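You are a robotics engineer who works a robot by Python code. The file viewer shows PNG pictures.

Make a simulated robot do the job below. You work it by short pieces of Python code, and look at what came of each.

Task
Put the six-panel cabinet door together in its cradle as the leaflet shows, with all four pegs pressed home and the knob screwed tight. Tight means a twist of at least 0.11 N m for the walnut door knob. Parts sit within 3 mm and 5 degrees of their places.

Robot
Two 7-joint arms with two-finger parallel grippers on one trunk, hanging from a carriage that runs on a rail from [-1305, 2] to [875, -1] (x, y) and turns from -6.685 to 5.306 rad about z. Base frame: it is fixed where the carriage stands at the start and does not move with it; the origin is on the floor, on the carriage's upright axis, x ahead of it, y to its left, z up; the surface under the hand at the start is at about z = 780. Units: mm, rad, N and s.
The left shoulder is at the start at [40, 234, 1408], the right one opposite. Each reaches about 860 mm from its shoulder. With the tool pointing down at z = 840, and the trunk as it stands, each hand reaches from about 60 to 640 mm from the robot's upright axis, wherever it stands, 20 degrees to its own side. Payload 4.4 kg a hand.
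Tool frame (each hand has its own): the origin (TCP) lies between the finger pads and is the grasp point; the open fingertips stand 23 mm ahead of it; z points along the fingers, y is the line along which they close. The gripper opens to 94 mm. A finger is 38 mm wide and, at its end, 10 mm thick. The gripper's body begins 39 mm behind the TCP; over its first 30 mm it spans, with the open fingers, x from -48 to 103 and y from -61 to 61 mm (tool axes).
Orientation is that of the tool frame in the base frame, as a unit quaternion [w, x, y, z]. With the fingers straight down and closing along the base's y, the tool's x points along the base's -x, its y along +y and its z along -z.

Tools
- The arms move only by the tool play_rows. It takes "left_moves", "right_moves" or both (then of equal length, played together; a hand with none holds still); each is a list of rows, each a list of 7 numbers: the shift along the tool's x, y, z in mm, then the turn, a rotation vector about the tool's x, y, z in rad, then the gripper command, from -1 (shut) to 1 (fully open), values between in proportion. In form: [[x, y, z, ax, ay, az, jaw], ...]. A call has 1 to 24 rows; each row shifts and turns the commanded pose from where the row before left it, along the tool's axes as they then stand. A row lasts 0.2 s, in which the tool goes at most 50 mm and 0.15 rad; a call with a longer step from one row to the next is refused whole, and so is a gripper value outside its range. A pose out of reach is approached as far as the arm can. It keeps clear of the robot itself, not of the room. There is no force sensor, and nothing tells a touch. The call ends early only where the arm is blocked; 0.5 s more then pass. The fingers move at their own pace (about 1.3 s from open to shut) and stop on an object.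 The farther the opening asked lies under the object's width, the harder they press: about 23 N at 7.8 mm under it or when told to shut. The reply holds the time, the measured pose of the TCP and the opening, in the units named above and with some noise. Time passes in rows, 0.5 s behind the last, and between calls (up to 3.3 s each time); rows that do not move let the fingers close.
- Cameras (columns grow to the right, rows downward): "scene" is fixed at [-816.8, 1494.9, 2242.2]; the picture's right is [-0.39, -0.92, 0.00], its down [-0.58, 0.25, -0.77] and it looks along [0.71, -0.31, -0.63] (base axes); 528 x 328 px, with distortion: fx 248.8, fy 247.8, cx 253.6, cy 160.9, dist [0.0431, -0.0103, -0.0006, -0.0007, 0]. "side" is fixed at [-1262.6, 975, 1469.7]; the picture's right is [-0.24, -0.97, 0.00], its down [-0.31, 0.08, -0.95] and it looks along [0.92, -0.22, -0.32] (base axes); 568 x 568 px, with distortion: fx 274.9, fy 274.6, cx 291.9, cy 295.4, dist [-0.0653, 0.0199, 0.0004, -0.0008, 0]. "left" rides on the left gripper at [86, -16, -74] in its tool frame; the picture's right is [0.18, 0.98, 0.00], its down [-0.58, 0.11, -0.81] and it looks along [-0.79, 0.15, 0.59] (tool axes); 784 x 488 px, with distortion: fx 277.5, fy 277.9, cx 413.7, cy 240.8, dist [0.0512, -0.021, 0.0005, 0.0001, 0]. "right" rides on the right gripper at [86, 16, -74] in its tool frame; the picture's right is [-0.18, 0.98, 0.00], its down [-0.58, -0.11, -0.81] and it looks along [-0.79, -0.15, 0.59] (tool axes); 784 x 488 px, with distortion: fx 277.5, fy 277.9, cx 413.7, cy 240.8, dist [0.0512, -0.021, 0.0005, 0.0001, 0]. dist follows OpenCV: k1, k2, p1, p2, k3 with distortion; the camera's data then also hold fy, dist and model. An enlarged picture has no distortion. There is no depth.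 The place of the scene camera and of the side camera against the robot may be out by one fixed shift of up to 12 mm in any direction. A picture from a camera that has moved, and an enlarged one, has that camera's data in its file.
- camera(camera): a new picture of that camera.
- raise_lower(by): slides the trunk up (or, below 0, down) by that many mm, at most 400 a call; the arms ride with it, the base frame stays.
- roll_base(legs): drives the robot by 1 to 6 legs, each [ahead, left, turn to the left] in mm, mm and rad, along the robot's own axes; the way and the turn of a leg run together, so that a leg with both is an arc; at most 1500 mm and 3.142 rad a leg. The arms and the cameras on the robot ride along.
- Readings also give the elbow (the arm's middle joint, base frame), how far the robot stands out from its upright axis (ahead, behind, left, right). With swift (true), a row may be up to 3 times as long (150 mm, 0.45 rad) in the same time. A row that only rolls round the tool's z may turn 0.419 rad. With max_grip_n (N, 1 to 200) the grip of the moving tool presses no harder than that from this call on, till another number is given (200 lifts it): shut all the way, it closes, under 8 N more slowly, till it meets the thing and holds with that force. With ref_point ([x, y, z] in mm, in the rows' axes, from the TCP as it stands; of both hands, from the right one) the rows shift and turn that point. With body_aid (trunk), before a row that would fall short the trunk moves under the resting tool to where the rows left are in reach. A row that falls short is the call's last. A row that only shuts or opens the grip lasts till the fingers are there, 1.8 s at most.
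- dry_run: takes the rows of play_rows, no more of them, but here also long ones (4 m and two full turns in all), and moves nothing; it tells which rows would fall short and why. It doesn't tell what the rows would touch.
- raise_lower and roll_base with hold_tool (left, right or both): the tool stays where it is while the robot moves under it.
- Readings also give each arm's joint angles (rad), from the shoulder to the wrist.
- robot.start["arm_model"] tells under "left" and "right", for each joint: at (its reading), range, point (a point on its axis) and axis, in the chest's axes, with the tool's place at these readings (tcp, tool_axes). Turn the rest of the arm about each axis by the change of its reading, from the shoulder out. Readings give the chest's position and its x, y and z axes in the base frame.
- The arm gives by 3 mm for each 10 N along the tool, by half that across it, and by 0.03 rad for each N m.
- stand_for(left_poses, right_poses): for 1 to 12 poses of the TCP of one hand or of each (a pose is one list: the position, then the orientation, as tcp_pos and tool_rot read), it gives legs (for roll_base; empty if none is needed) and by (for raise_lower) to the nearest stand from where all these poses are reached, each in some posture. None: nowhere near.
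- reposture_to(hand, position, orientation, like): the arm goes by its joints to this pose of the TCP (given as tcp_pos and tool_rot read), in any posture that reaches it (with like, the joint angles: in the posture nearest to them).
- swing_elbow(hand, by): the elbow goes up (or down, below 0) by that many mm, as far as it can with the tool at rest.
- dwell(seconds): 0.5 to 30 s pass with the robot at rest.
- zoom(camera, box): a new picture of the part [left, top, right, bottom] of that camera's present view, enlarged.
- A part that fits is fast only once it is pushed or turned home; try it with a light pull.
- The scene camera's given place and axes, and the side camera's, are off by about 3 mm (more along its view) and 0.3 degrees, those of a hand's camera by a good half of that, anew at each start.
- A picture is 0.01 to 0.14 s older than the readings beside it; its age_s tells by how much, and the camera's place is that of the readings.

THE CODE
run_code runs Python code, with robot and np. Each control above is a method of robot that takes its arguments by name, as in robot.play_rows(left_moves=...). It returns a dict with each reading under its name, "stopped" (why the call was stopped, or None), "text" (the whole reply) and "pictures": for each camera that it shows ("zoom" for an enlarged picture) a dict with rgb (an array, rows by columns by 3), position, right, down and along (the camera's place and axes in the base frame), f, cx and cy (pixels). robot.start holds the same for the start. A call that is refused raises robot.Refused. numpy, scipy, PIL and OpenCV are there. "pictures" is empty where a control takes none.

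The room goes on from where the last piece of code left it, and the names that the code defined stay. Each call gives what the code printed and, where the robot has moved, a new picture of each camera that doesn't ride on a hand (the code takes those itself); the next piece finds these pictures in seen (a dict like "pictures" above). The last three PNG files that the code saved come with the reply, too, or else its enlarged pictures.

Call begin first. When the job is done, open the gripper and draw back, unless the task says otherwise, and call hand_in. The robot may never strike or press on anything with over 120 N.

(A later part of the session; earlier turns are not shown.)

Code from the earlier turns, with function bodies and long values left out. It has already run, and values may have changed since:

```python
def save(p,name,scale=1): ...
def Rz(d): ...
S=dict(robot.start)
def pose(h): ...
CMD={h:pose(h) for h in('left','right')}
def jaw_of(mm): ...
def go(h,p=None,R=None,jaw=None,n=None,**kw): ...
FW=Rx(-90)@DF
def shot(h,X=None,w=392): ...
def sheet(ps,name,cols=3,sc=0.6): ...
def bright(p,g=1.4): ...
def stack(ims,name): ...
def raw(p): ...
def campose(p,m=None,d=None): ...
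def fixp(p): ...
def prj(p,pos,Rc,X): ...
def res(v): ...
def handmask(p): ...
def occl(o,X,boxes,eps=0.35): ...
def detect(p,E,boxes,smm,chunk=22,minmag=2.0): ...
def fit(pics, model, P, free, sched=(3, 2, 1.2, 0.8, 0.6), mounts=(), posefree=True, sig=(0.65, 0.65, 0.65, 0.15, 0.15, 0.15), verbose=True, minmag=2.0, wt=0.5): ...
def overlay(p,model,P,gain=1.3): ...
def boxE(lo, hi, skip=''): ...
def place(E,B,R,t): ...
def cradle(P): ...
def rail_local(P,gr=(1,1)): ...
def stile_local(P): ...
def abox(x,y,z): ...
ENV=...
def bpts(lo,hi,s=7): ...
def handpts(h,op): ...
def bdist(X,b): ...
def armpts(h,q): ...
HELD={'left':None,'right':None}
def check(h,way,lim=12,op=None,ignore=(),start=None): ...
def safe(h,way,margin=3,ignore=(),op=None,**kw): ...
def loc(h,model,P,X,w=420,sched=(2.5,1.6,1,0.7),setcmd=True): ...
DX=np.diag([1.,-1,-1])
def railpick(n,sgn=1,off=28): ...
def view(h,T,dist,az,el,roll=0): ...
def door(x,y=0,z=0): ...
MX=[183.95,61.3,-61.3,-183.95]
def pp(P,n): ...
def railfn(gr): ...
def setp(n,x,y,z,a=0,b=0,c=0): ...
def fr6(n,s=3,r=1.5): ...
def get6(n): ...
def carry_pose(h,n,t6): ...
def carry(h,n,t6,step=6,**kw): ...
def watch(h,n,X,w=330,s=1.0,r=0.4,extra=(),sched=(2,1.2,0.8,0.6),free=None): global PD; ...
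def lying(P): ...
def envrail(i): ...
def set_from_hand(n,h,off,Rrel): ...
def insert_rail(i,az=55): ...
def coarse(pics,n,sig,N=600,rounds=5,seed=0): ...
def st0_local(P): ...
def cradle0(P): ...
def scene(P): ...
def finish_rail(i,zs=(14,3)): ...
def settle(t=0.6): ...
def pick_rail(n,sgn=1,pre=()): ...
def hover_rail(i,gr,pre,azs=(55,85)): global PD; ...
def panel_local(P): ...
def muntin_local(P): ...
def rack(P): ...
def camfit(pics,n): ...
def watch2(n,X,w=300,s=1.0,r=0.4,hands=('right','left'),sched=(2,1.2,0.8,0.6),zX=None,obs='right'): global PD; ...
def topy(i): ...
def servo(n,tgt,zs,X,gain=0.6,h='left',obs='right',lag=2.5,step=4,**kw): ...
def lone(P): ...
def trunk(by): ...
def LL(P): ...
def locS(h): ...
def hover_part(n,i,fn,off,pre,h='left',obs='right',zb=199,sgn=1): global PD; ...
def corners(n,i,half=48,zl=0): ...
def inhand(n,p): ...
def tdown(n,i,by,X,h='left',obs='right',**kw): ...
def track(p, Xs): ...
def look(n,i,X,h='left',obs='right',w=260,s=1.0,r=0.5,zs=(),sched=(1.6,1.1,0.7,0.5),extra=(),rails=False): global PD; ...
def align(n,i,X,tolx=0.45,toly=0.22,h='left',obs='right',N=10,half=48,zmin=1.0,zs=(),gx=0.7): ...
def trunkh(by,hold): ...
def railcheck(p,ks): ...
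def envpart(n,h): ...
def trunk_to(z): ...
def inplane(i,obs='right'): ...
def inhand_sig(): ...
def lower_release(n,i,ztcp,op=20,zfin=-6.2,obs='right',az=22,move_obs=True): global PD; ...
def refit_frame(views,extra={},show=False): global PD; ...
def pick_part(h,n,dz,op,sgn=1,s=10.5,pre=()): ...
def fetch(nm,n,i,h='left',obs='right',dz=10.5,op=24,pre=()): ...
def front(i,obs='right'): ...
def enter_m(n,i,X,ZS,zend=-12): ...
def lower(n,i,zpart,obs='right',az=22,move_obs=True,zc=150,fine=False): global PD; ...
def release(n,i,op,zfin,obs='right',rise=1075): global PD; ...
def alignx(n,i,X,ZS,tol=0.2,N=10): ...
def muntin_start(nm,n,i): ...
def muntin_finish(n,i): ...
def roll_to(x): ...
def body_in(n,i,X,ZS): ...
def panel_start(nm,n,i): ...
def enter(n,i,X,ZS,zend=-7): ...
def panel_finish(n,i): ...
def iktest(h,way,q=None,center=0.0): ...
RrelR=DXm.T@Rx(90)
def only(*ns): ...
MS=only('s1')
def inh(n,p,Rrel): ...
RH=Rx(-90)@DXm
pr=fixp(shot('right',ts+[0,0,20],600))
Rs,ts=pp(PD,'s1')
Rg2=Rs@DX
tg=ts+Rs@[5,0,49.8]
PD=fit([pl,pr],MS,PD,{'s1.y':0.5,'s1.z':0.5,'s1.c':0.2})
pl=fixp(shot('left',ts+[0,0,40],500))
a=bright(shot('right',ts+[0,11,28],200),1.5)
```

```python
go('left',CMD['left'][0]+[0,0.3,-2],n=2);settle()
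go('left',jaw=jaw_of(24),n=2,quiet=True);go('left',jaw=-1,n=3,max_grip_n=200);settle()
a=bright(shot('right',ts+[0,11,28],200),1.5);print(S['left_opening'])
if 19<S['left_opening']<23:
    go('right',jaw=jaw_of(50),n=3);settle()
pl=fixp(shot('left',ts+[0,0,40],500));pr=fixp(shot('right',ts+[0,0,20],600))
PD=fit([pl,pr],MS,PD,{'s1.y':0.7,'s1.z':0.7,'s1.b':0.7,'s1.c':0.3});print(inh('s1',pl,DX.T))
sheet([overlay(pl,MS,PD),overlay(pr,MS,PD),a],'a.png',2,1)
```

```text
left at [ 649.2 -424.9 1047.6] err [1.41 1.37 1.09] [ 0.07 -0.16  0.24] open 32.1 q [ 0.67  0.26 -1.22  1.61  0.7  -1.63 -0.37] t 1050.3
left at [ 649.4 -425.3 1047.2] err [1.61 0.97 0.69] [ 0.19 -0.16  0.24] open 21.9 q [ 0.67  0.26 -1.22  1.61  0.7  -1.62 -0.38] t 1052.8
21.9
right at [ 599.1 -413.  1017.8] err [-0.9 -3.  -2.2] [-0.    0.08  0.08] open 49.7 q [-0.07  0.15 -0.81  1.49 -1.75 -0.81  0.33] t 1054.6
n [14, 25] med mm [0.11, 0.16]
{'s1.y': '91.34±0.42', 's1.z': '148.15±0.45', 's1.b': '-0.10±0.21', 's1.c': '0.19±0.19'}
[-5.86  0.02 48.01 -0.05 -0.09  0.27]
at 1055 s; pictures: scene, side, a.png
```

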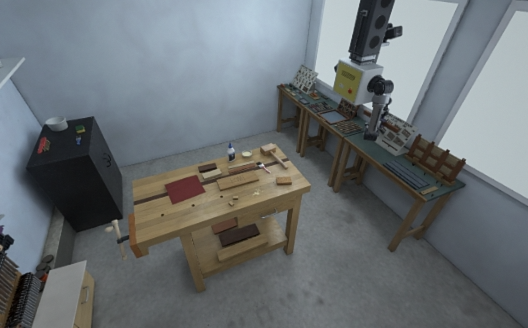

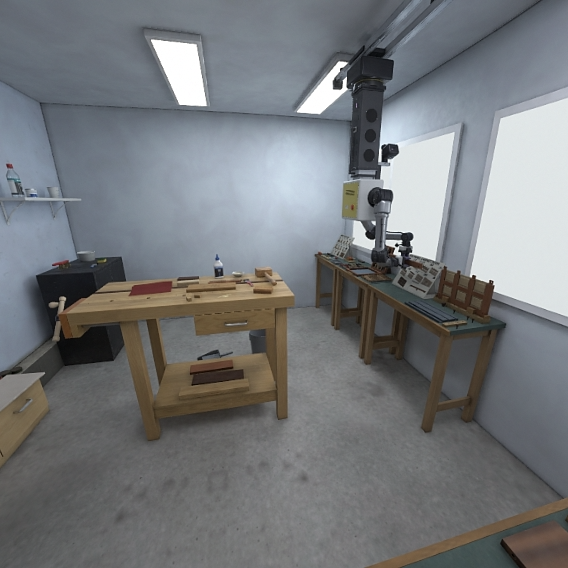

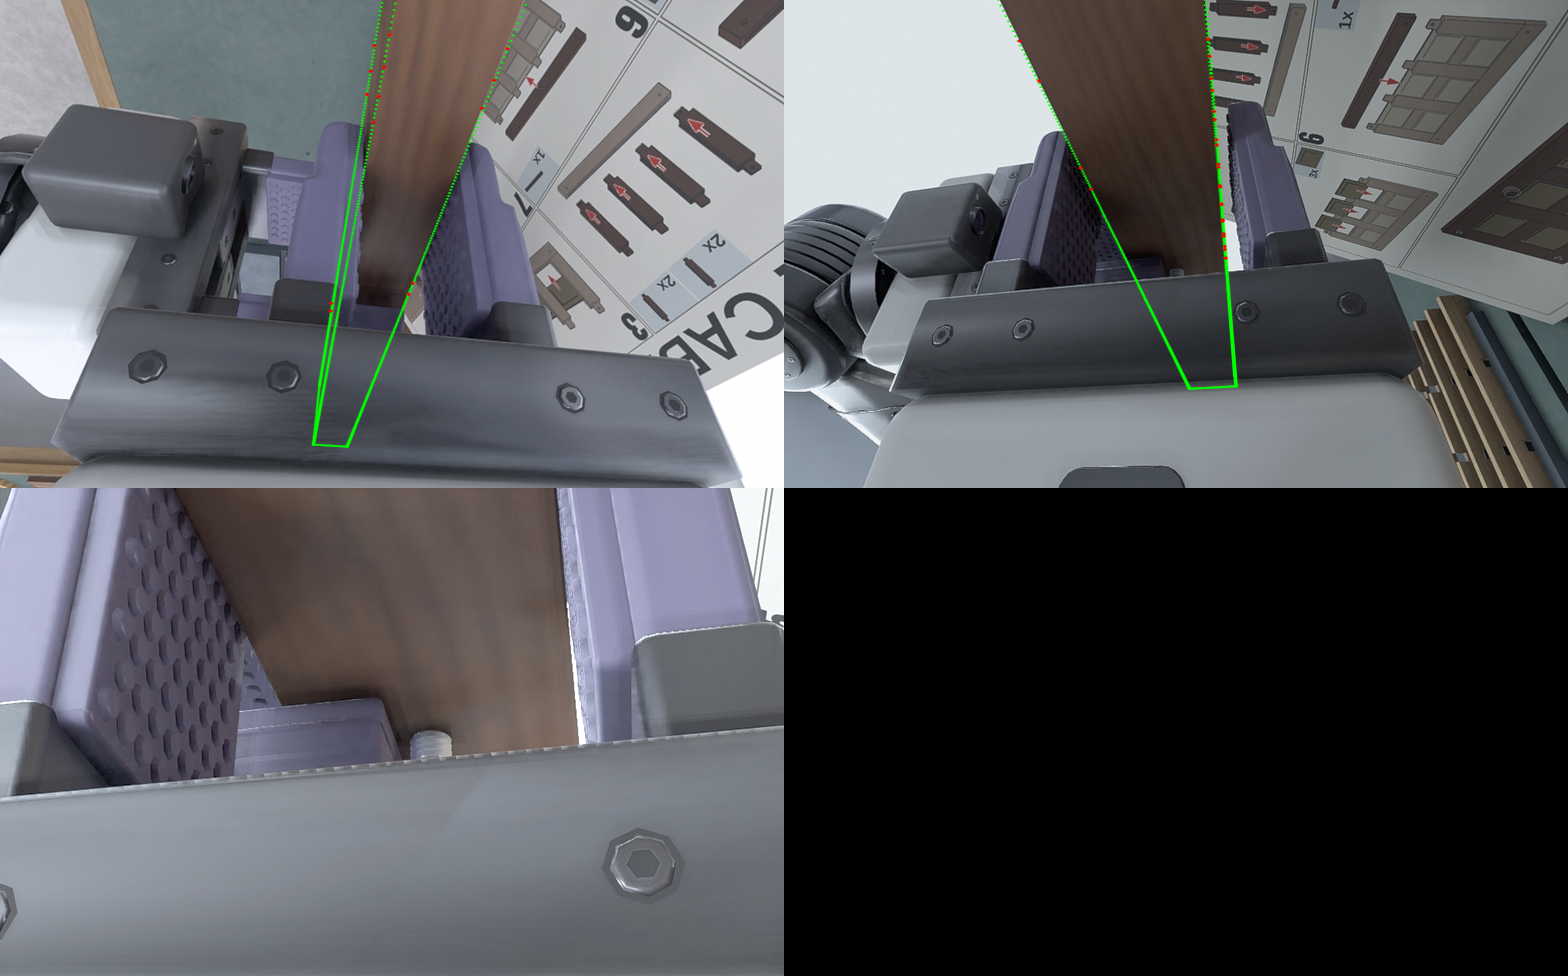

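```python
HELD['right']=None
go('right',jaw=jaw_of(58),n=2,quiet=True)
go('right',CMD['right'][0]+[-3,60,0],step=8)
HELD['left']=bpts((-5.5-203,-11,8),(-5.5+203,11,48),8)
Rs,ts=pp(PD,'s1');ENV['s1']=abox((ts[0]-204,ts[0]+204),(ts[1]-12,ts[1]+22),(ts[2],ts[2]+40))
safe('right',[((480,-330,1000),RH,1.0)],step=20)
del ENV['s1']
safe('left',[((650,-470,1150),DX)],step=12,astep=0.06);settle()
set_from_hand('s1','left',(-5.5,0,48),DX.T);Rs,ts=pp(PD,'s1')
safe('right',[((500,-330,960),FW)],step=20);settle()
pr=fixp(shot('right',ts+[-80,0,0],600))
save(bright(pr,1.5),'a.png') if False else sheet([overlay(pr,MS,PD),bright(pr,1.6)],'a.png',2,1)
```

```text
right at [ 595.6 -353.  1019.4] err [-1.4 -3.  -0.6] [ 0.16  0.   -0.49] open 58.0 q [-0.18  0.19 -0.85  1.59 -1.79 -0.87  0.32] t 1058.3
check right ikerr 0.0 q [-0.25  0.45 -0.8   1.66 -1.8  -0.89  0.53] {}
right at [ 479.3 -330.8  999.6] err [-0.7 -0.8 -0.4] [-0.    0.08 -0.41] open 93.9 q [-0.24  0.44 -0.8   1.65 -1.8  -0.89  0.53] t 1060.1
check left ikerr 0.0 q [ 0.82  0.25 -1.12  1.67  0.85 -1.81 -0.38] {}
left at [ 652.3 -470.3 1149.6] err [ 2.3 -0.3 -0.4] [ 0.34 -0.34  0.  ] open 21.9 q [ 0.82  0.25 -1.11  1.67  0.85 -1.82 -0.39] t 1062.5
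init s1 [532.86  47.84 251.46   0.34  -0.34   0.09]
check right ikerr 0.0 q [-0.28  0.29 -0.69  1.47 -2.05 -0.82 -0.87] {}
right at [ 500.  -331.7  957.8] err [ 0.  -1.7 -2.2] [ 0.17  0.52 -0.17] open 93.9 q [-0.26  0.29 -0.7   1.46 -2.03 -0.83 -0.88] t 1066.2
at 1067 s; pictures: scene, side, a.png
```

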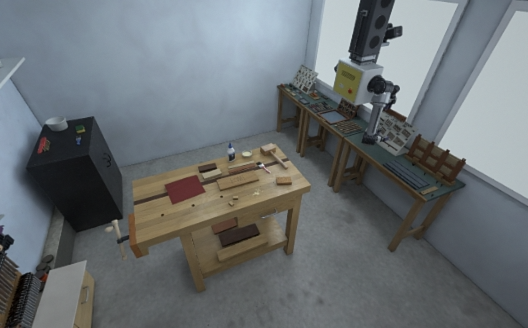

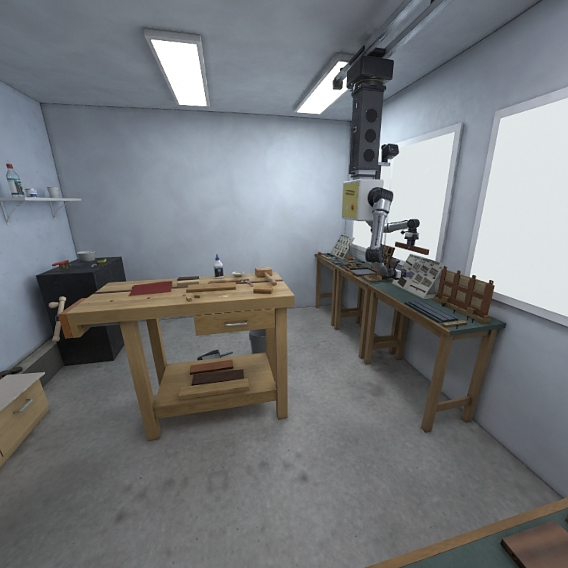

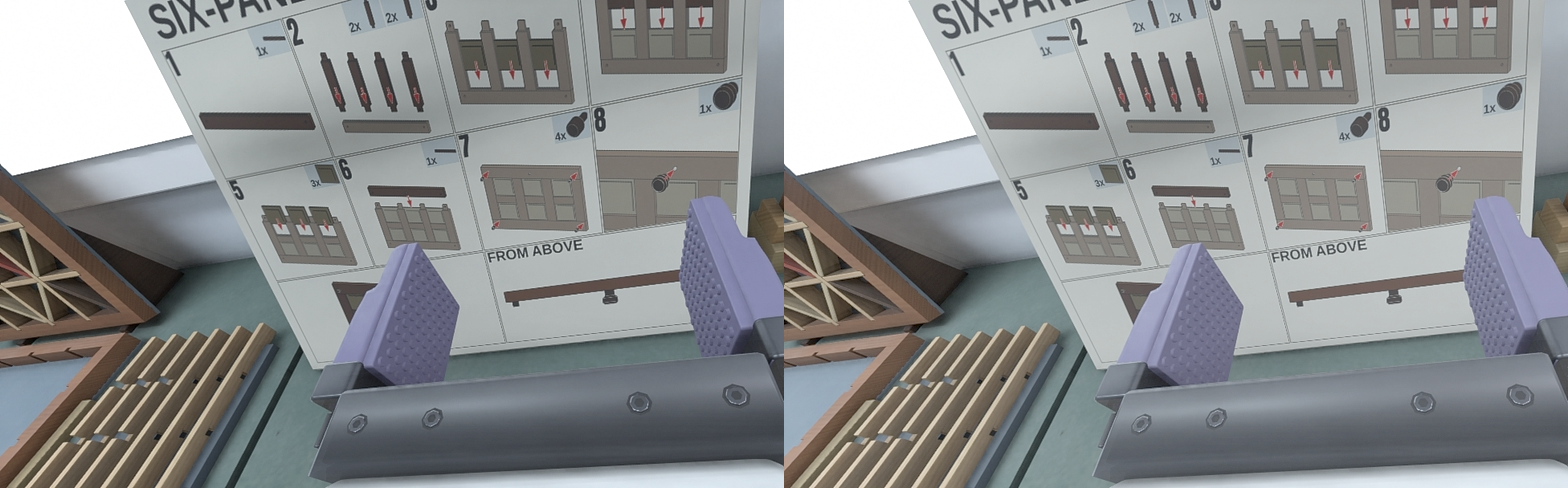

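```python
safe('right',[((440,-300,1040),Rz(15)@FW)],step=20,quiet=True)
roll_to(115)
safe('left',[((door(5.5)[0],-517,1130),Rz(-0.1)@DX)],step=10,astep=0.06);settle()
safe('right',[view('right',door(-40,0,190),400,35,28)],quiet=True);settle()
set_from_hand('s1','left',(-5.5,0,48),DX.T)
pr=fixp(shot('right',door(-40,0,180),620));pl=fixp(shot('left',door(-60,0,190),400))
camfit([pr,pl],'s1')
coarse([pr,pl],'s1',[2,2,2,0.5,0.7,0.5])
PD=fit([pr,pl],scene,PD,fr6('s1',2,0.7),sched=(2,1.2,0.8,0.6));print(inh('s1',pl,DX.T))
sheet([overlay(x,scene,PD) for x in(pr,pl)],'a.png',2,1)
```

```text
check right ikerr 0.0 q [-0.39  0.65 -0.68  1.85 -1.99 -0.65 -0.82] {}
None [113.5, -1.5, -1.6]
check left ikerr 0.0 q [ 0.85  0.23 -1.11  1.48  0.84 -1.72 -0.51] {}
left at [ 120.3 -516.1 1130.7] err [0.54 0.9  0.7 ] [-0.11 -0.23 -0.24] open 21.9 q [ 0.85  0.23 -1.11  1.49  0.84 -1.72 -0.51] t 1074.6
check right ikerr 0.0 q [-0.36  0.97 -0.65  2.18 -1.9  -0.38 -0.76] {}
init s1 [  0.63   0.87 233.07  -0.11  -0.23  -0.26]
coarse [  0.74   0.8  232.1    0.3    0.21  -0.63] 1347.0305942576292
n [258, 95] med mm [0.31, 0.25]
{'s1.x': '0.96±0.35', 's1.y': '0.77±0.28', 's1.z': '232.11±0.28', 's1.a': '-0.10±0.28', 's1.b': '0.03±0.09', 's1.c': '-0.19±0.13'}
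[-6.12  0.21 48.74  0.01 -0.13 -0.09]
at 1077 s; pictures: scene, side, a.png
```

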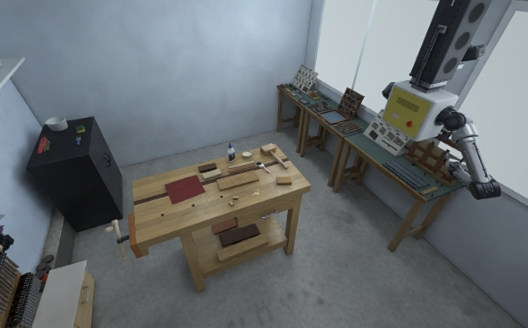

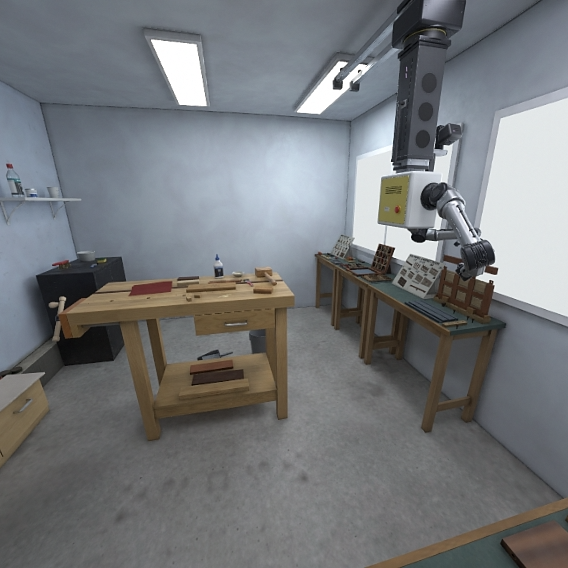

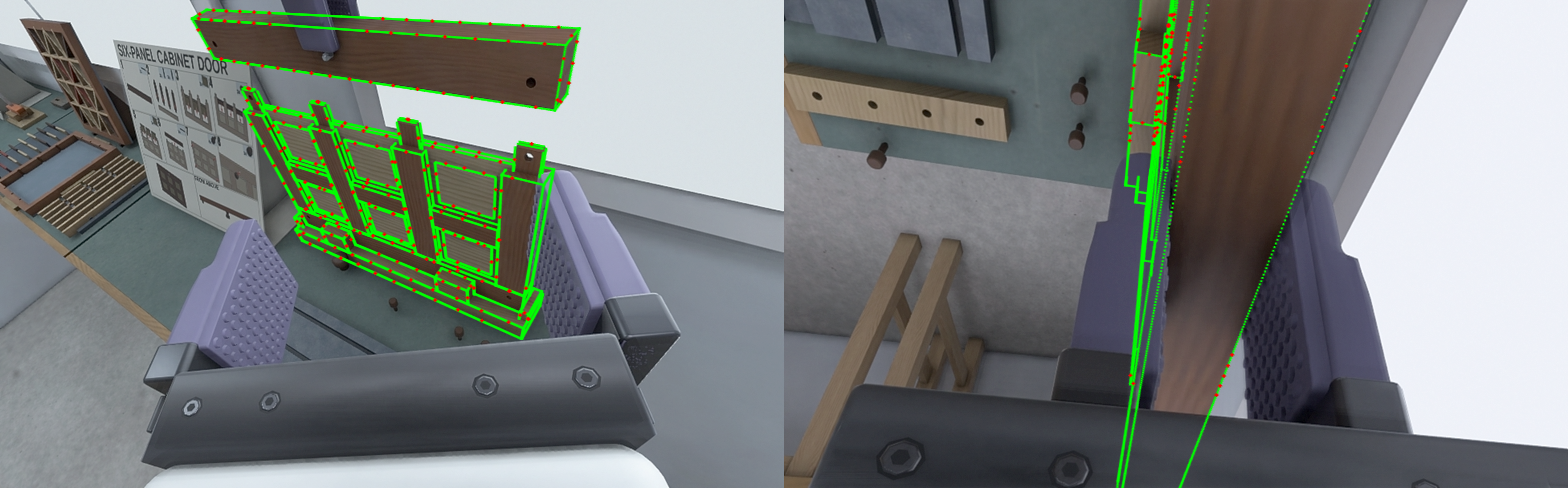

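```python
def tenons():
    R,t=pp(PD,'s1');o=[]
    for k in range(4):
        Rr,tr=pp(PD,'r%d'%k);v=R.T@(tr+Rr@[0,0,193.4]-t);o.append([v[0]-MX[k],v[1],v[2]])
    return np.array(o)
def ptops():
    R,t=pp(PD,'s1');o=[]
    for k in range(3):
        Rr,tr=pp(PD,'q%d'%k)
        for sx in(1,-1): o.append((R.T@(tr+Rr@[sx*48,0,82.6]-t))[1:])
    return np.array(o)
def s1env():
    R,t=pp(PD,'s1');ENV['s1']=abox((t[0]-204,t[0]+204),(t[1]-12,t[1]+22),(t[2],t[2]+41))
def obs_to(*vs,**kw):
    s1env()
    try: CMD['right']=pose('right');safe('right',list(vs),quiet=True,**kw);settle()
    finally: del ENV['s1']
CMD['left']=(pl['tcpe'].copy(),pl['Rte'].copy()) if False else CMD['left']
e=get6('s1');carry('left','s1',[0.2,-0.4,e[2]-2,e[3],0,0],quiet=True)
trunk(-31);PD['s1.z']-=31;settle()
obs_to(view('right',door(90,0,185),300,0,14))
A=[fixp(shot('right',door(60,0,180),520)),fixp(shot('right',door(184,0,190),131)),fixp(shot('right',door(61,0,190),131))]
obs_to(view('right',door(-120,0,190),300,40,22),view('right',door(-150,0,190),290,78,24))
B=[fixp(shot('right',door(-100,0,185),300)),fixp(shot('right',door(-184,0,190),131)),fixp(shot('right',door(60,0,195),131))]
camfit(A+B,'s1');PD=fit(A+B,scene,PD,fr6('s1',1.5,0.5),sched=(2,1.2,0.8,0.6));print(tenons())
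sheet([overlay(x,scene,PD) for x in A+B],'a.png',2,1)
```

```text
check right ikerr 0.0 q [-0.24 -0.11 -0.88  1.42 -2.22 -0.97 -1.17] {}
check right ikerr 0.5 q [ 0.95  0.88 -1.81  1.07 -2.83 -1.29  0.7 ] {}
n [379, 124, 158, 212, 278, 108] med mm [0.22, 0.07, 0.14, 0.23, 0.12, 0.08]
{'s1.x': '1.16±0.15', 's1.y': '-0.21±0.10', 's1.z': '198.71±0.07', 's1.a': '0.21±0.14', 's1.b': '0.11±0.03', 's1.c': '-0.24±0.03'}
[[-0.49  0.48 -4.85]
 [-0.91 -0.18 -5.12]
 [-1.07 -0.8  -5.12]
 [-0.82 -1.16 -5.41]]
at 1087 s; pictures: scene, side, a.png
```

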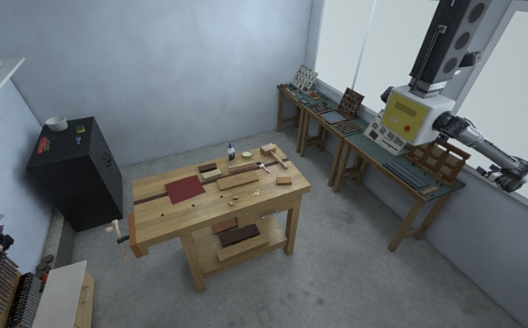

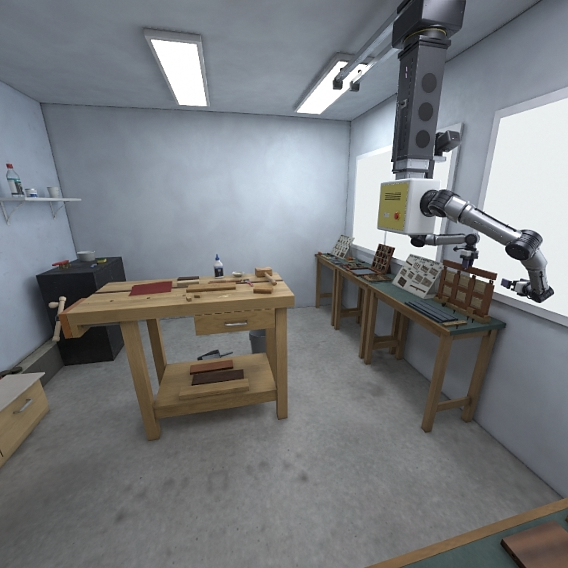

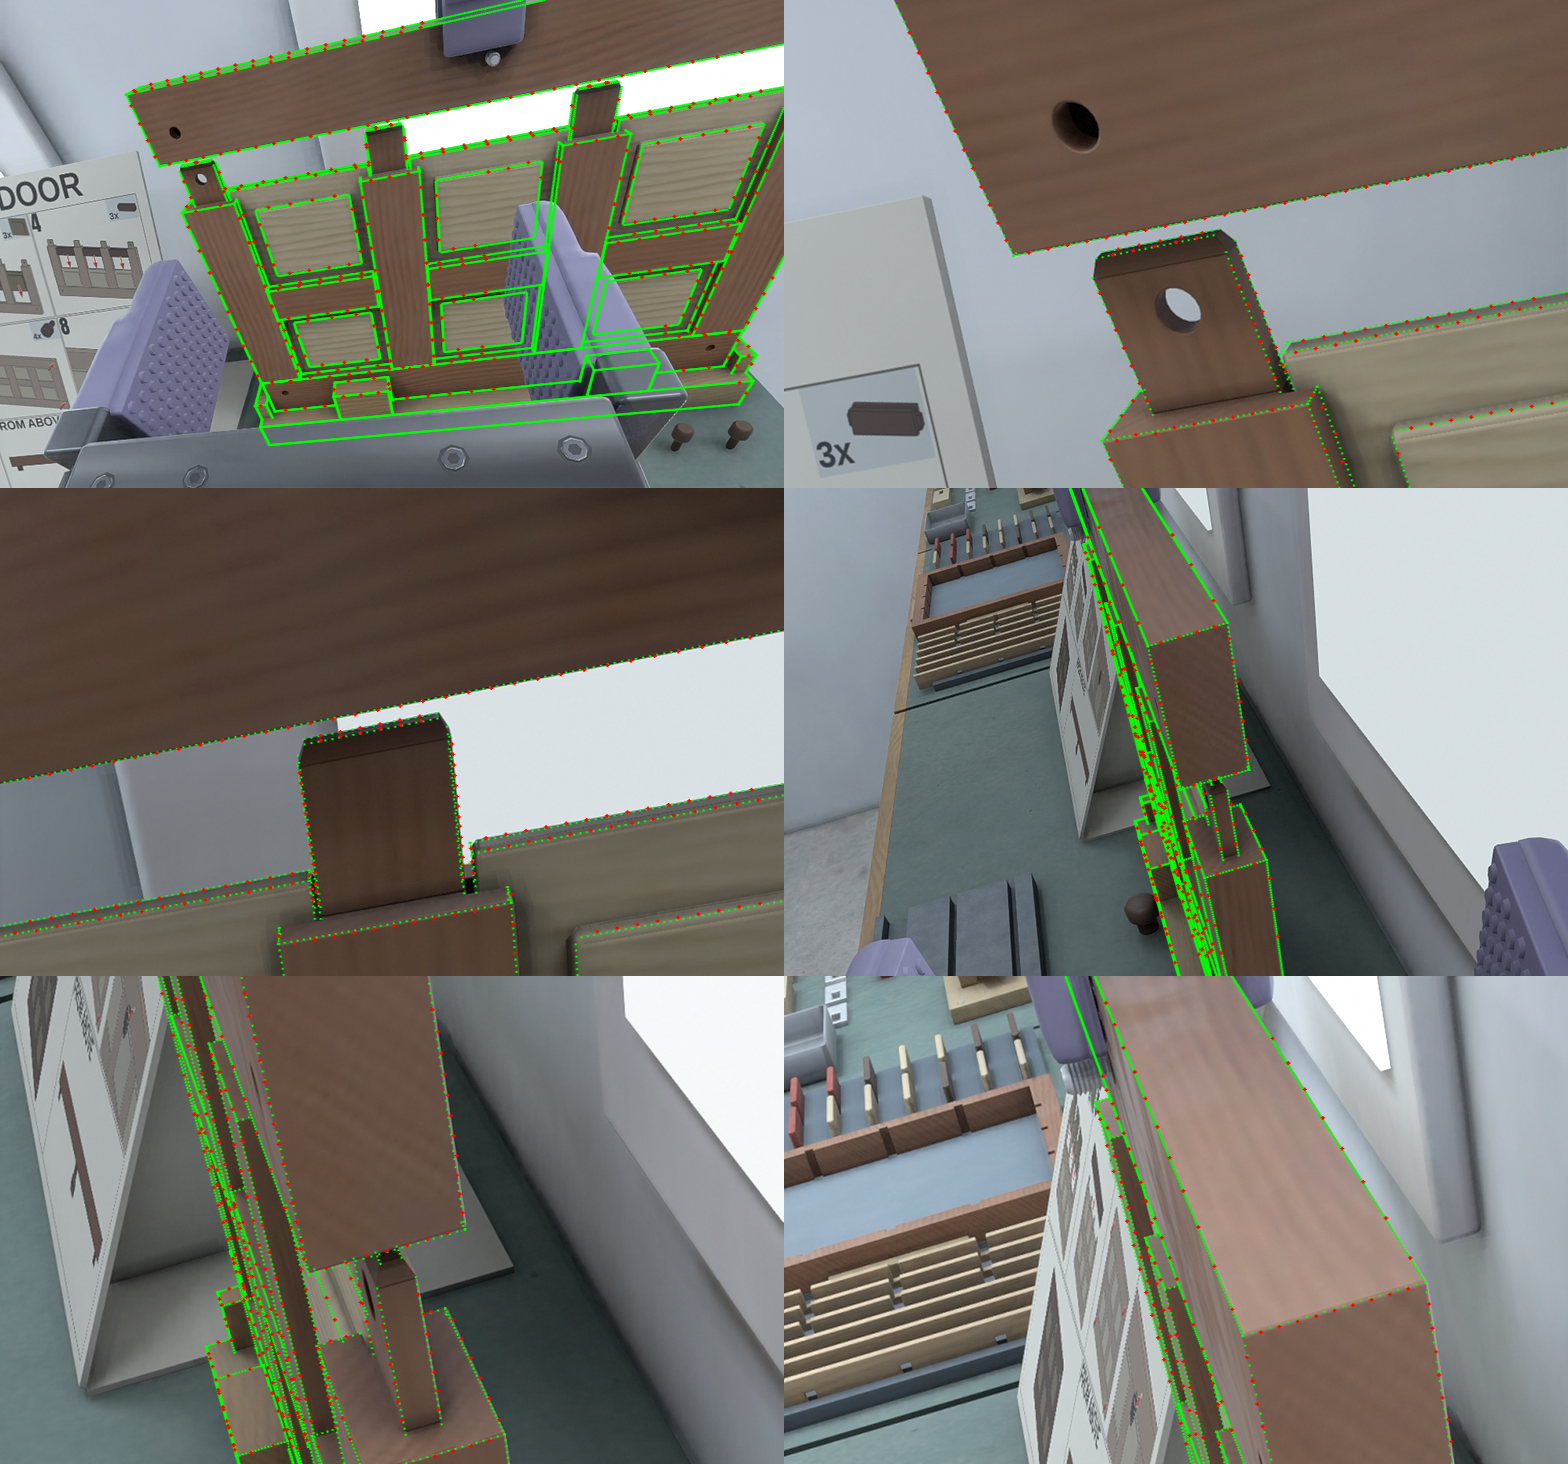

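```python
def slook(views,free=None,s=1.0,r=0.3,left=True):
    global PD
    ps=[fixp(shot('right',X,w)) for X,w in views]
    if left: ps.append(fixp(shot('left',door(-20,10,200),330)))
    camfit(ps,'s1');fr=fr6('s1',s,r);fr['s1.a']=0.1
    if free: fr.update(free)
    PD=fit(ps,scene,PD,fr,sched=(1.6,1.1,0.7,0.5),verbose=False);T=tenons()
    print('s1',get6('s1'),'n',[0 if p['obs'] is None else len(p['obs']) for p in ps],'dx',T[:,0].round(2),'dy',T[:,1].round(2),'dz',T[:,2].round(1));return ps
VB=[(door(-100,0,185),300),(door(-184,0,190),131),(door(60,0,195),131)]
for k in range(6):
    ps=slook(VB,{'s1.x':0.5});T=tenons();ex,ey=T[:,0].mean(),T[:,1].mean();ec=np.degrees(np.polyfit(MX,T[:,1],1)[0])
    if np.abs(T[:,1]).max()<0.55 and abs(ex)<0.6: break
    e=get6('s1');t=e.copy();t[0]+=0.7*ex*(abs(ex)>0.4);t[1]+=0.7*ey*(abs(ey)>0.2);t[5]+=0.7*ec*(abs(ec)>0.06)
    print('   move',t-e);go('left',*carry_pose('left','s1',t),n=2,quiet=True);settle(0.5);setp('s1',*(e+0.7*(t-e)))
sheet([overlay(x,scene,PD) for x in ps],'a.png',2,1)
```

```text
s1 [  1.26  -0.09 199.62   0.22  -0.13  -0.22] n [209, 280, 107, 82] dx [-0.61 -1.03 -1.19 -0.95] dy [ 0.3  -0.33 -0.9  -1.21] dz [-6.5 -6.3 -5.8 -5.6]
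   move [-0.66 -0.38  0.    0.    0.    0.17]
s1 [  1.02   0.04 199.47   0.18  -0.25   0.28] n [215, 289, 111, 79] dx [-0.39 -0.81 -0.97 -0.72] dy [-1.46 -0.99 -0.48  0.29] dz [-6.8 -6.3 -5.5 -5. ]
   move [-0.5  -0.46  0.    0.    0.   -0.19]
s1 [  0.73  -0.89 199.9    0.18  -0.3    0.3 ] n [212, 282, 111, 95] dx [-0.1  -0.52 -0.68 -0.43] dy [-0.58 -0.08  0.46  1.27] dz [-7.4 -6.8 -5.9 -5.3]
   move [-0.3   0.19  0.    0.    0.   -0.2 ]
s1 [  0.51  -1.19 199.72   0.18  -0.44   0.1 ] n [193, 258, 88, 87] dx [ 0.11 -0.31 -0.47 -0.22] dy [0.37 0.44 0.56 0.93] dz [-7.7 -6.7 -5.5 -4.6]
   move [ 0.    0.4   0.    0.    0.   -0.06]
s1 [  0.6   -0.32 200.5    0.17  -0.39  -0.2 ] n [211, 279, 111, 89] dx [ 0.01 -0.41 -0.56 -0.31] dy [ 0.45 -0.12 -0.64 -0.9 ] dz [-8.3 -7.5 -6.4 -5.6]
   move [ 0.   -0.21  0.    0.    0.    0.15]
s1 [  0.46  -0.43 199.94   0.15  -0.42  -0.36] n [207, 276, 104, 83] dx [ 0.16 -0.26 -0.42 -0.17] dy [ 1.08  0.16 -0.71 -1.32] dz [-7.8 -6.9 -5.8 -4.9]
   move [0.   0.   0.   0.   0.   0.26]
at 1094 s; pictures: scene, side, a.png
```

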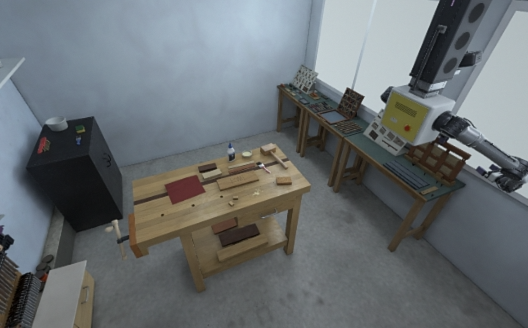

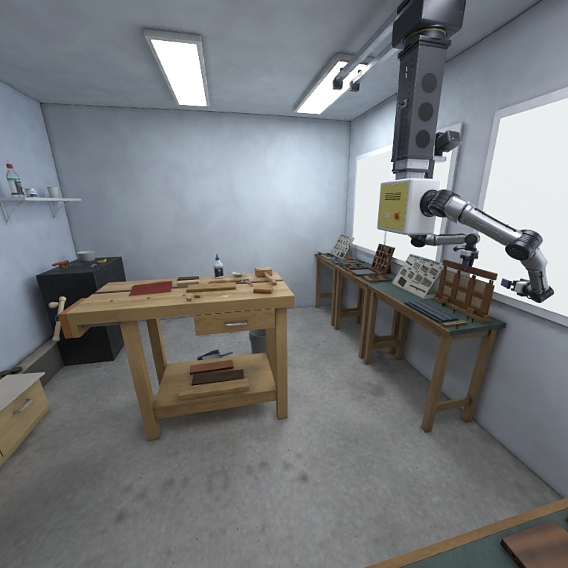

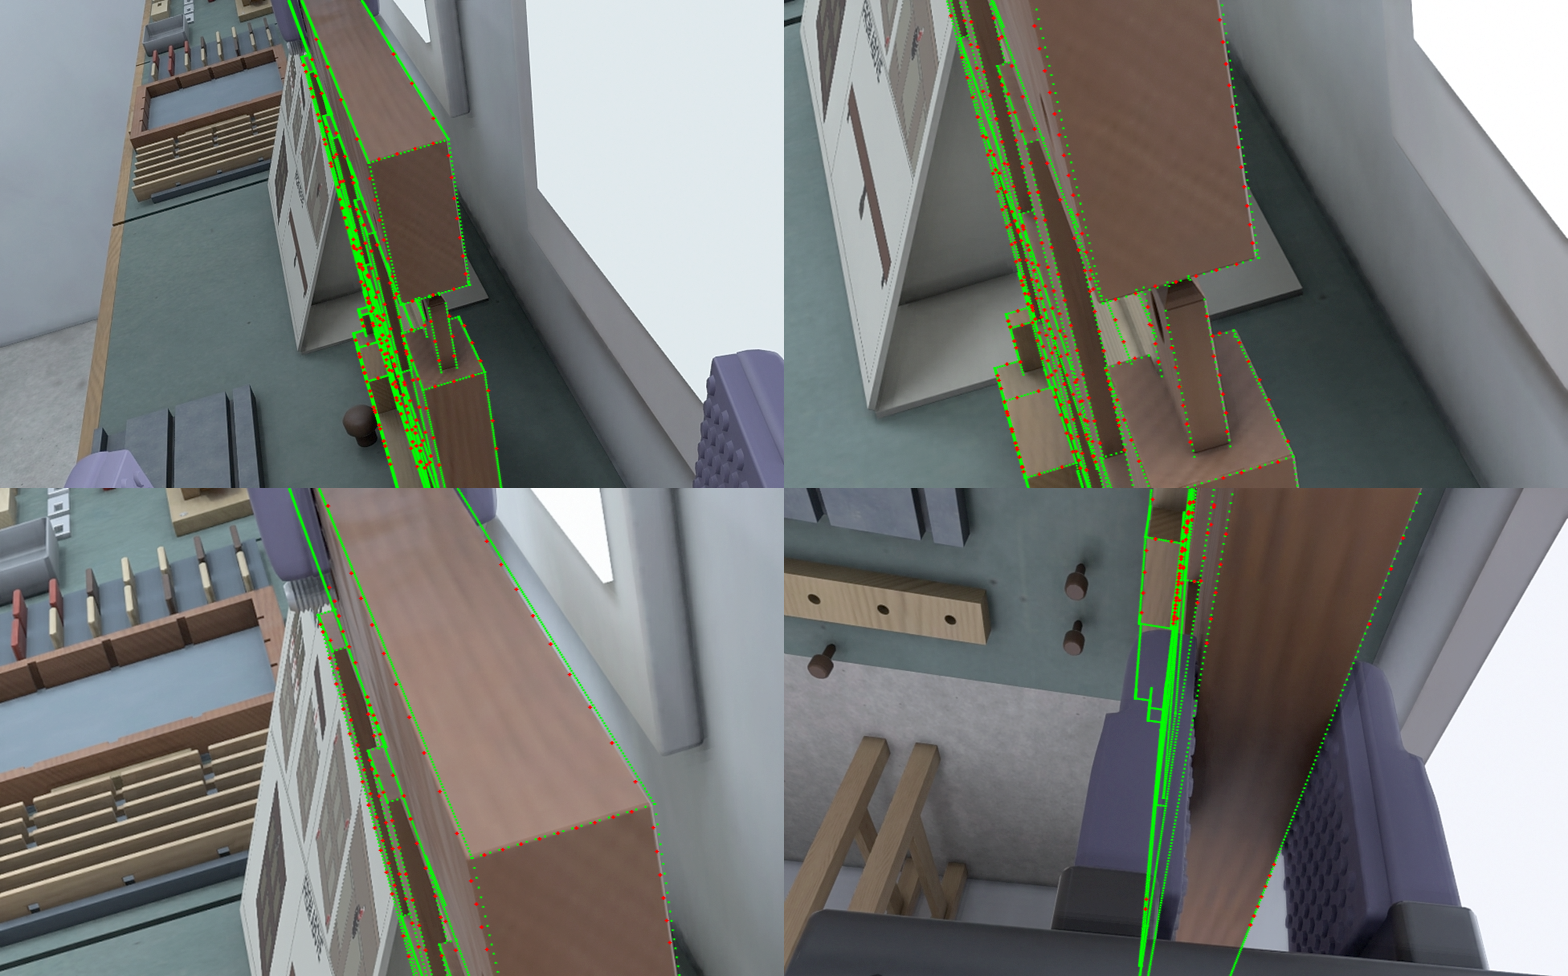

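```python
psB=slook(VB,{'s1.x':0.5})
obs_to(view('right',door(-120,0,190),300,55,22),view('right',door(-90,0,190),300,42,16))
VC=[(door(-70,0,185),420),(door(-184,0,190),150),(door(100,0,190),150)]
ps=slook(VC,{'s1.b':0.5})
ps=slook(VC,{'s1.b':0.5})
sheet([overlay(x,scene,PD) for x in ps],'a.png',2,1)
```

```text
s1 [  0.45   0.13 200.02   0.16  -0.37   0.27] n [215, 288, 116, 79] dx [ 0.16 -0.26 -0.42 -0.17] dy [-1.5  -1.07 -0.58  0.16] dz [-7.7 -6.9 -5.9 -5.2]
check right ikerr 0.0 q [ 0.37  0.97 -1.41  1.72 -2.14 -0.86 -0.28] {}
s1 [ -0.25   0.26 199.43   0.16  -0.16   0.21] n [405, 116, 173, 92] dx [0.89 0.47 0.31 0.55] dy [-1.45 -1.14 -0.78 -0.16] dz [-6.5 -6.1 -5.6 -5.3]
s1 [ -0.02  -0.16 198.71   0.07   0.04   0.26] n [408, 117, 227, 94] dx [0.69 0.27 0.1  0.35] dy [-1.17 -0.75 -0.3   0.42] dz [-5.1 -5.2 -5.  -5.2]
at 1097 s; pictures: scene, side, a.png
```

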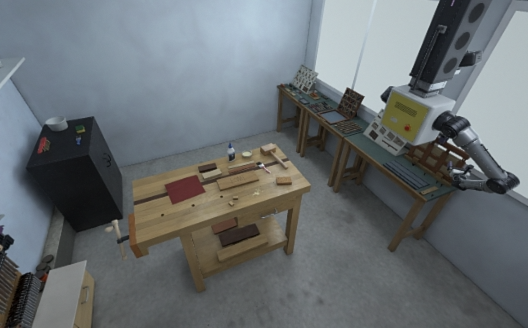

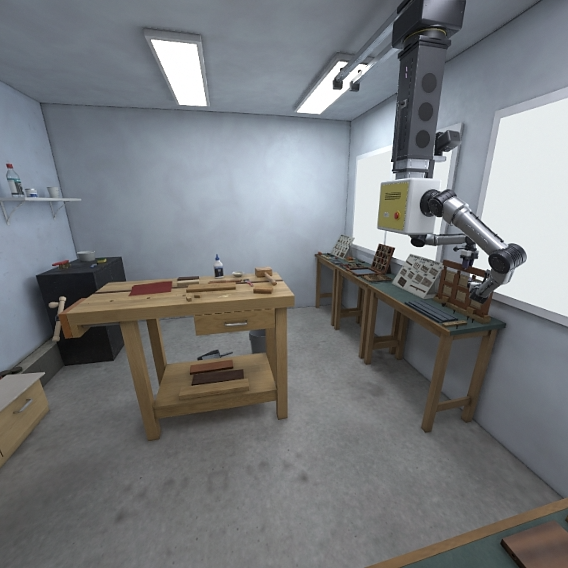

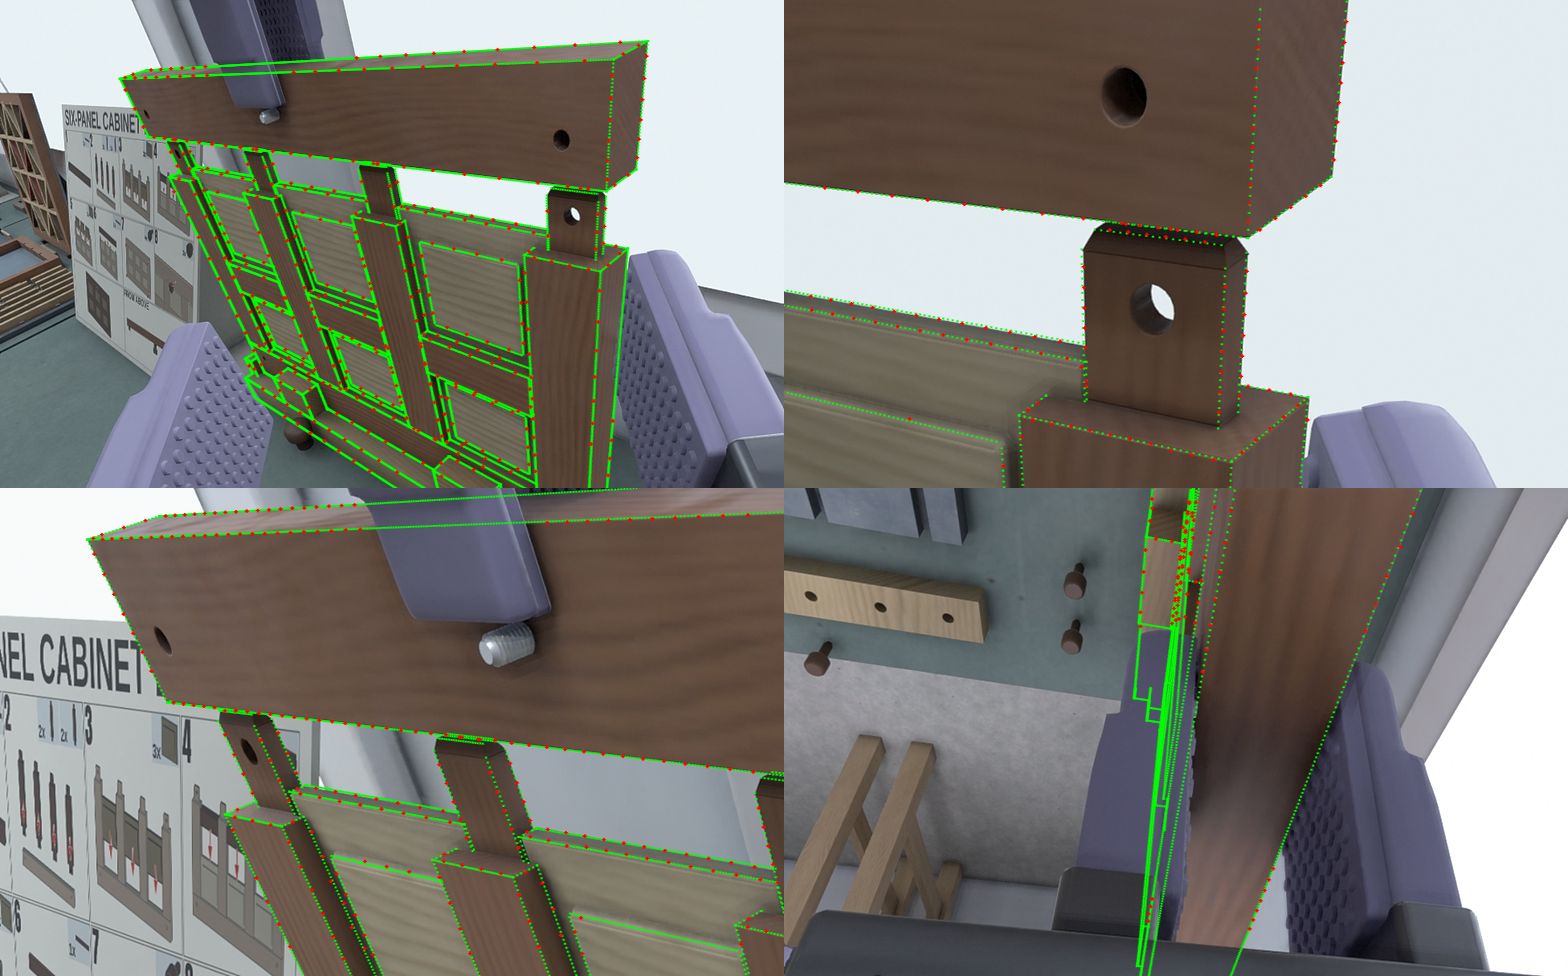

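```python
def trim(N=4,tol=0.8,V=None,ty=0.0):
    for k in range(N):
        T=tenons();T[:,1]-=ty;ex,ey=T[:,0].mean(),T[:,1].mean();ec=np.degrees(np.polyfit(MX,T[:,1],1)[0])
        if np.abs(T[:,1]).max()<tol and abs(ex)<0.7: return True
        e=get6('s1');t=e.copy();t[0]+=0.6*ex*(abs(ex)>0.5);t[1]+=0.6*ey*(abs(ey)>0.25);t[5]+=0.4*ec*(abs(ec)>0.1)
        print('   move',t-e);go('left',*carry_pose('left','s1',t),n=2,quiet=True);settle(0.5);setp('s1',*(e+0.7*(t-e)))
        slook(V or VC)
    return False
ok=trim(5)
def sdown(by,V=None):
    e0=get6('s1');trunk(-by);PD['s1.z']-=by;settle(0.5);ps=slook(V or VC);e=get6('s1')
    print('   lag %.2f db %.2f'%(e[2]-e0[2]+by,e[4]-e0[4]),'inh',inh('s1',ps[-1],DX.T));return ps,e[2]-e0[2]+by,e[4]-e0[4]
if np.abs(tenons()[:,:2]).max()<1.3:
    for by in(3.5,2.5,3):
        ps,lag,db=sdown(by)
        if lag>1 or abs(db)>0.4: break
sheet([overlay(x,scene,PD) for x in ps],'a.png',2,1)
```

```text
move [ 0.   -0.27  0.    0.    0.   -0.1 ]
s1 [ -0.33  -1.07 199.08  -0.01   0.05   0.27] n [408, 121, 230, 100] dx [1.   0.58 0.41 0.66] dy [-0.31  0.14  0.63  1.38] dz [-5.4 -5.5 -5.4 -5.6]
   move [ 0.4   0.28  0.    0.    0.   -0.1 ]
s1 [  0.53  -1.27 199.51  -0.06   0.05   0.25] n [409, 120, 228, 104] dx [ 0.14 -0.28 -0.44 -0.19] dy [-0.03  0.37  0.82  1.53] dz [-5.8 -6.  -5.9 -6. ]
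   move [ 0.   0.4  0.   0.   0.  -0.1]
s1 [  1.07  -0.18 198.85  -0.1    0.04  -0.22] n [406, 105, 228, 87] dx [-0.4  -0.82 -0.98 -0.74] dy [ 0.4  -0.22 -0.78 -1.08] dz [-5.2 -5.3 -5.2 -5.3]
   move [-0.44 -0.25  0.    0.    0.    0.09]
s1 [  0.17   0.37 199.23  -0.15   0.07  -0.23] n [406, 114, 229, 93] dx [ 0.5   0.08 -0.08  0.17] dy [-0.12 -0.75 -1.33 -1.65] dz [-5.5 -5.7 -5.6 -5.8]
   move [ 0.   -0.58  0.    0.    0.    0.1 ]
s1 [ -0.47  -0.21 199.64  -0.17   0.05  -0.27] n [411, 120, 227, 99] dx [1.14 0.72 0.56 0.81] dy [ 0.62 -0.11 -0.79 -1.21] dz [-6.  -6.1 -6.  -6.2]
s1 [ -0.01  -0.5  195.84  -0.2    0.04  -0.21] n [403, 108, 224, 86] dx [0.68 0.26 0.09 0.34] dy [ 0.7   0.1  -0.45 -0.75] dz [-2.2 -2.3 -2.2 -2.3]
   lag -0.31 db -0.02 inh [-5.21  0.49 49.34 -0.16 -0.31 -0.17]
s1 [ -0.42  -0.94 193.47  -0.21   0.05  -0.24] n [407, 112, 213, 89] dx [1.08 0.66 0.5  0.74] dy [ 1.22  0.57 -0.04 -0.39] dz [0.2 0.1 0.2 0. ]
   lag 0.14 db 0.02 inh [-5.72  0.54 49.74 -0.11 -0.31 -0.18]
s1 [ -0.08  -0.99 191.26  -0.24   0.05  -0.1 ] n [409, 107, 213, 79] dx [0.75 0.32 0.16 0.41] dy [0.8  0.45 0.15 0.11] dz [2.4 2.3 2.4 2.2]
   lag 0.79 db -0.01 inh [-5.6   0.41 49.43 -0.04 -0.24 -0.18]
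at 1106 s; pictures: scene, side, a.png
```

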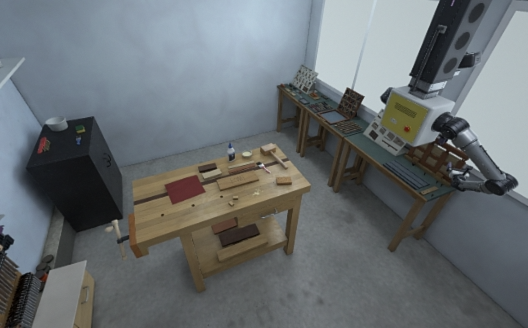

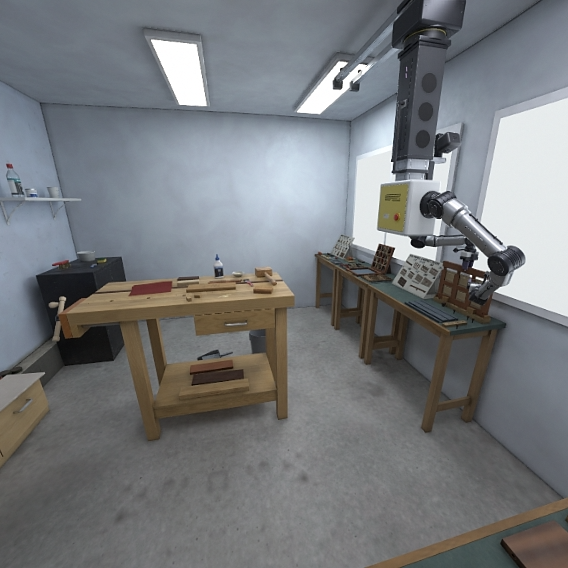

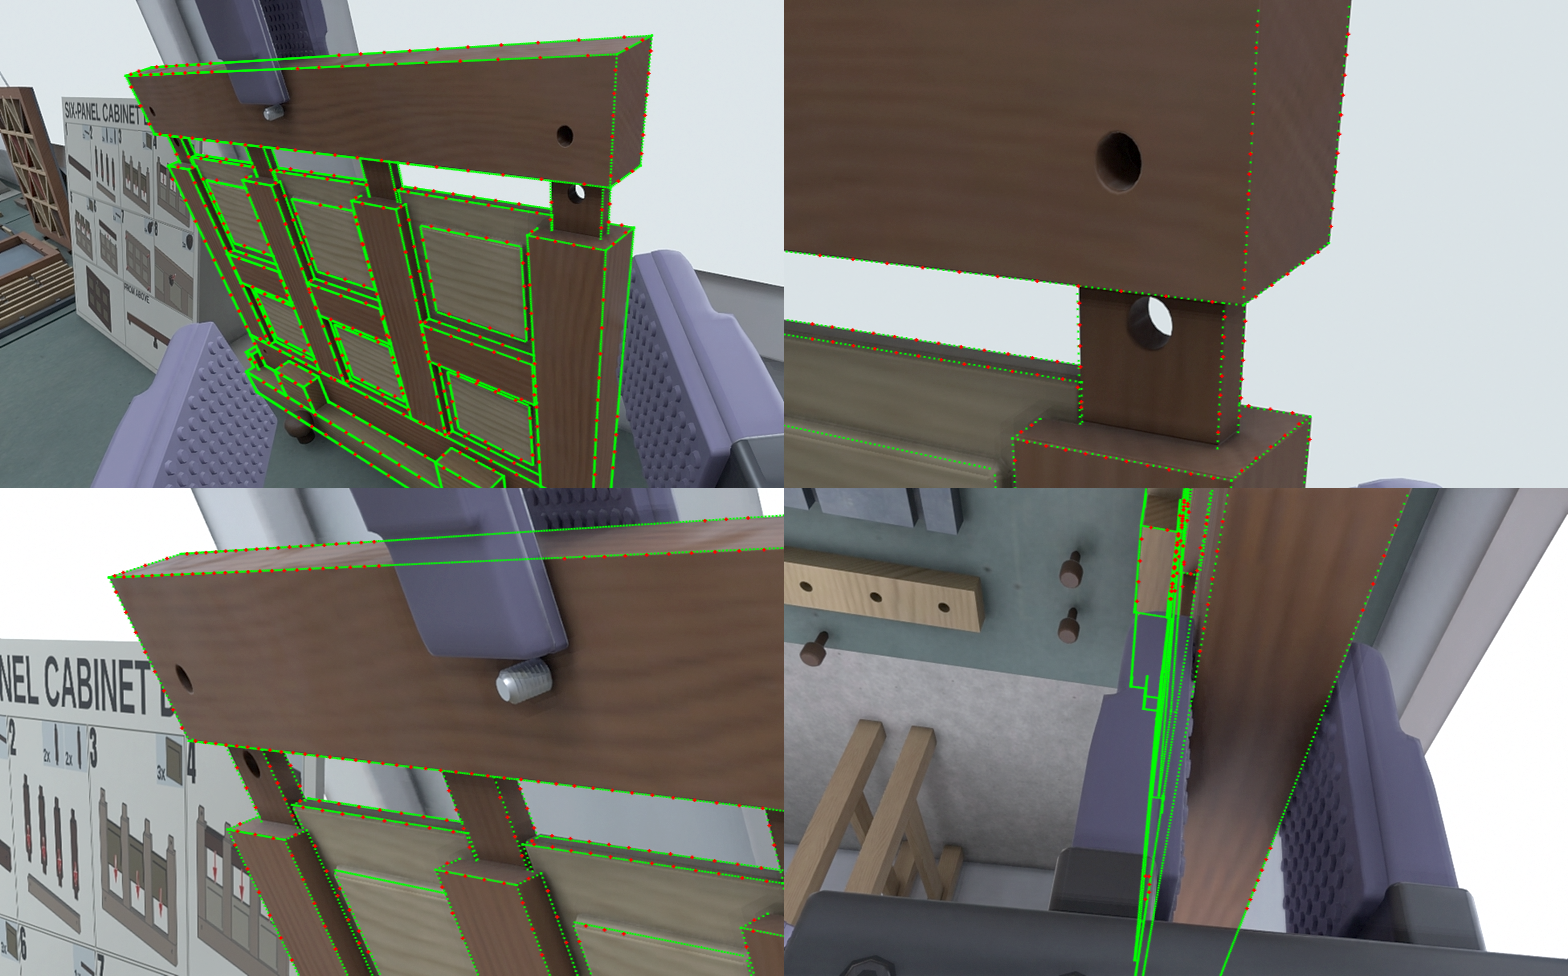

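```python
cum=0
while PD['s1.z']>177.6:
    ps,lag,db=sdown(min(3,max(1.2,PD['s1.z']-176)));cum+=lag;print('     cum',round(cum,2),S['chest position'][2])
    if lag>1.1 or abs(db)>0.4 or cum>1.6: break
print(ptops())
sheet([overlay(x,scene,PD) for x in ps],'a.png',2,1)
```

```text
s1 [  0.2   -1.58 188.33  -0.23   0.14   0.  ] n [373, 93, 151, 70] dx [ 0.46  0.04 -0.13  0.12] dy [1.05 0.93 0.84 1.02] dz [5.6 5.3 5.2 4.9]
   lag 0.07 db 0.09 inh [-5.34 -0.93 52.42 -0.07 -0.33 -0.42]
     cum 0.07 1457.2
s1 [  0.09  -1.52 185.42  -0.25   0.22   0.  ] n [371, 90, 117, 59] dx [ 0.55  0.12 -0.04  0.21] dy [0.98 0.85 0.76 0.93] dz [8.8 8.3 8.1 7.5]
   lag 0.09 db 0.08 inh [-5.93 -1.57 55.89 -0.   -0.39 -0.33]
     cum 0.16 1452.6
s1 [ -0.29  -1.15 183.17  -0.25   0.97  -0.07] n [415, 105, 197, 63] dx [0.75 0.35 0.2  0.46] dy [0.84 0.55 0.31 0.32] dz [13.5 11.3  9.5  7.4]
   lag 0.75 db 0.75 inh [-6.09  0.44 49.24 -0.03 -0.71 -0.19]
     cum 0.91 1448.9
[[  0.49  -6.75]
 [ -0.13  -8.54]
 [  0.74  -9.04]
 [  0.1  -10.13]
 [  0.84 -10.46]
 [  0.19 -12.22]]
at 1110 s; pictures: scene, side, a.png
```

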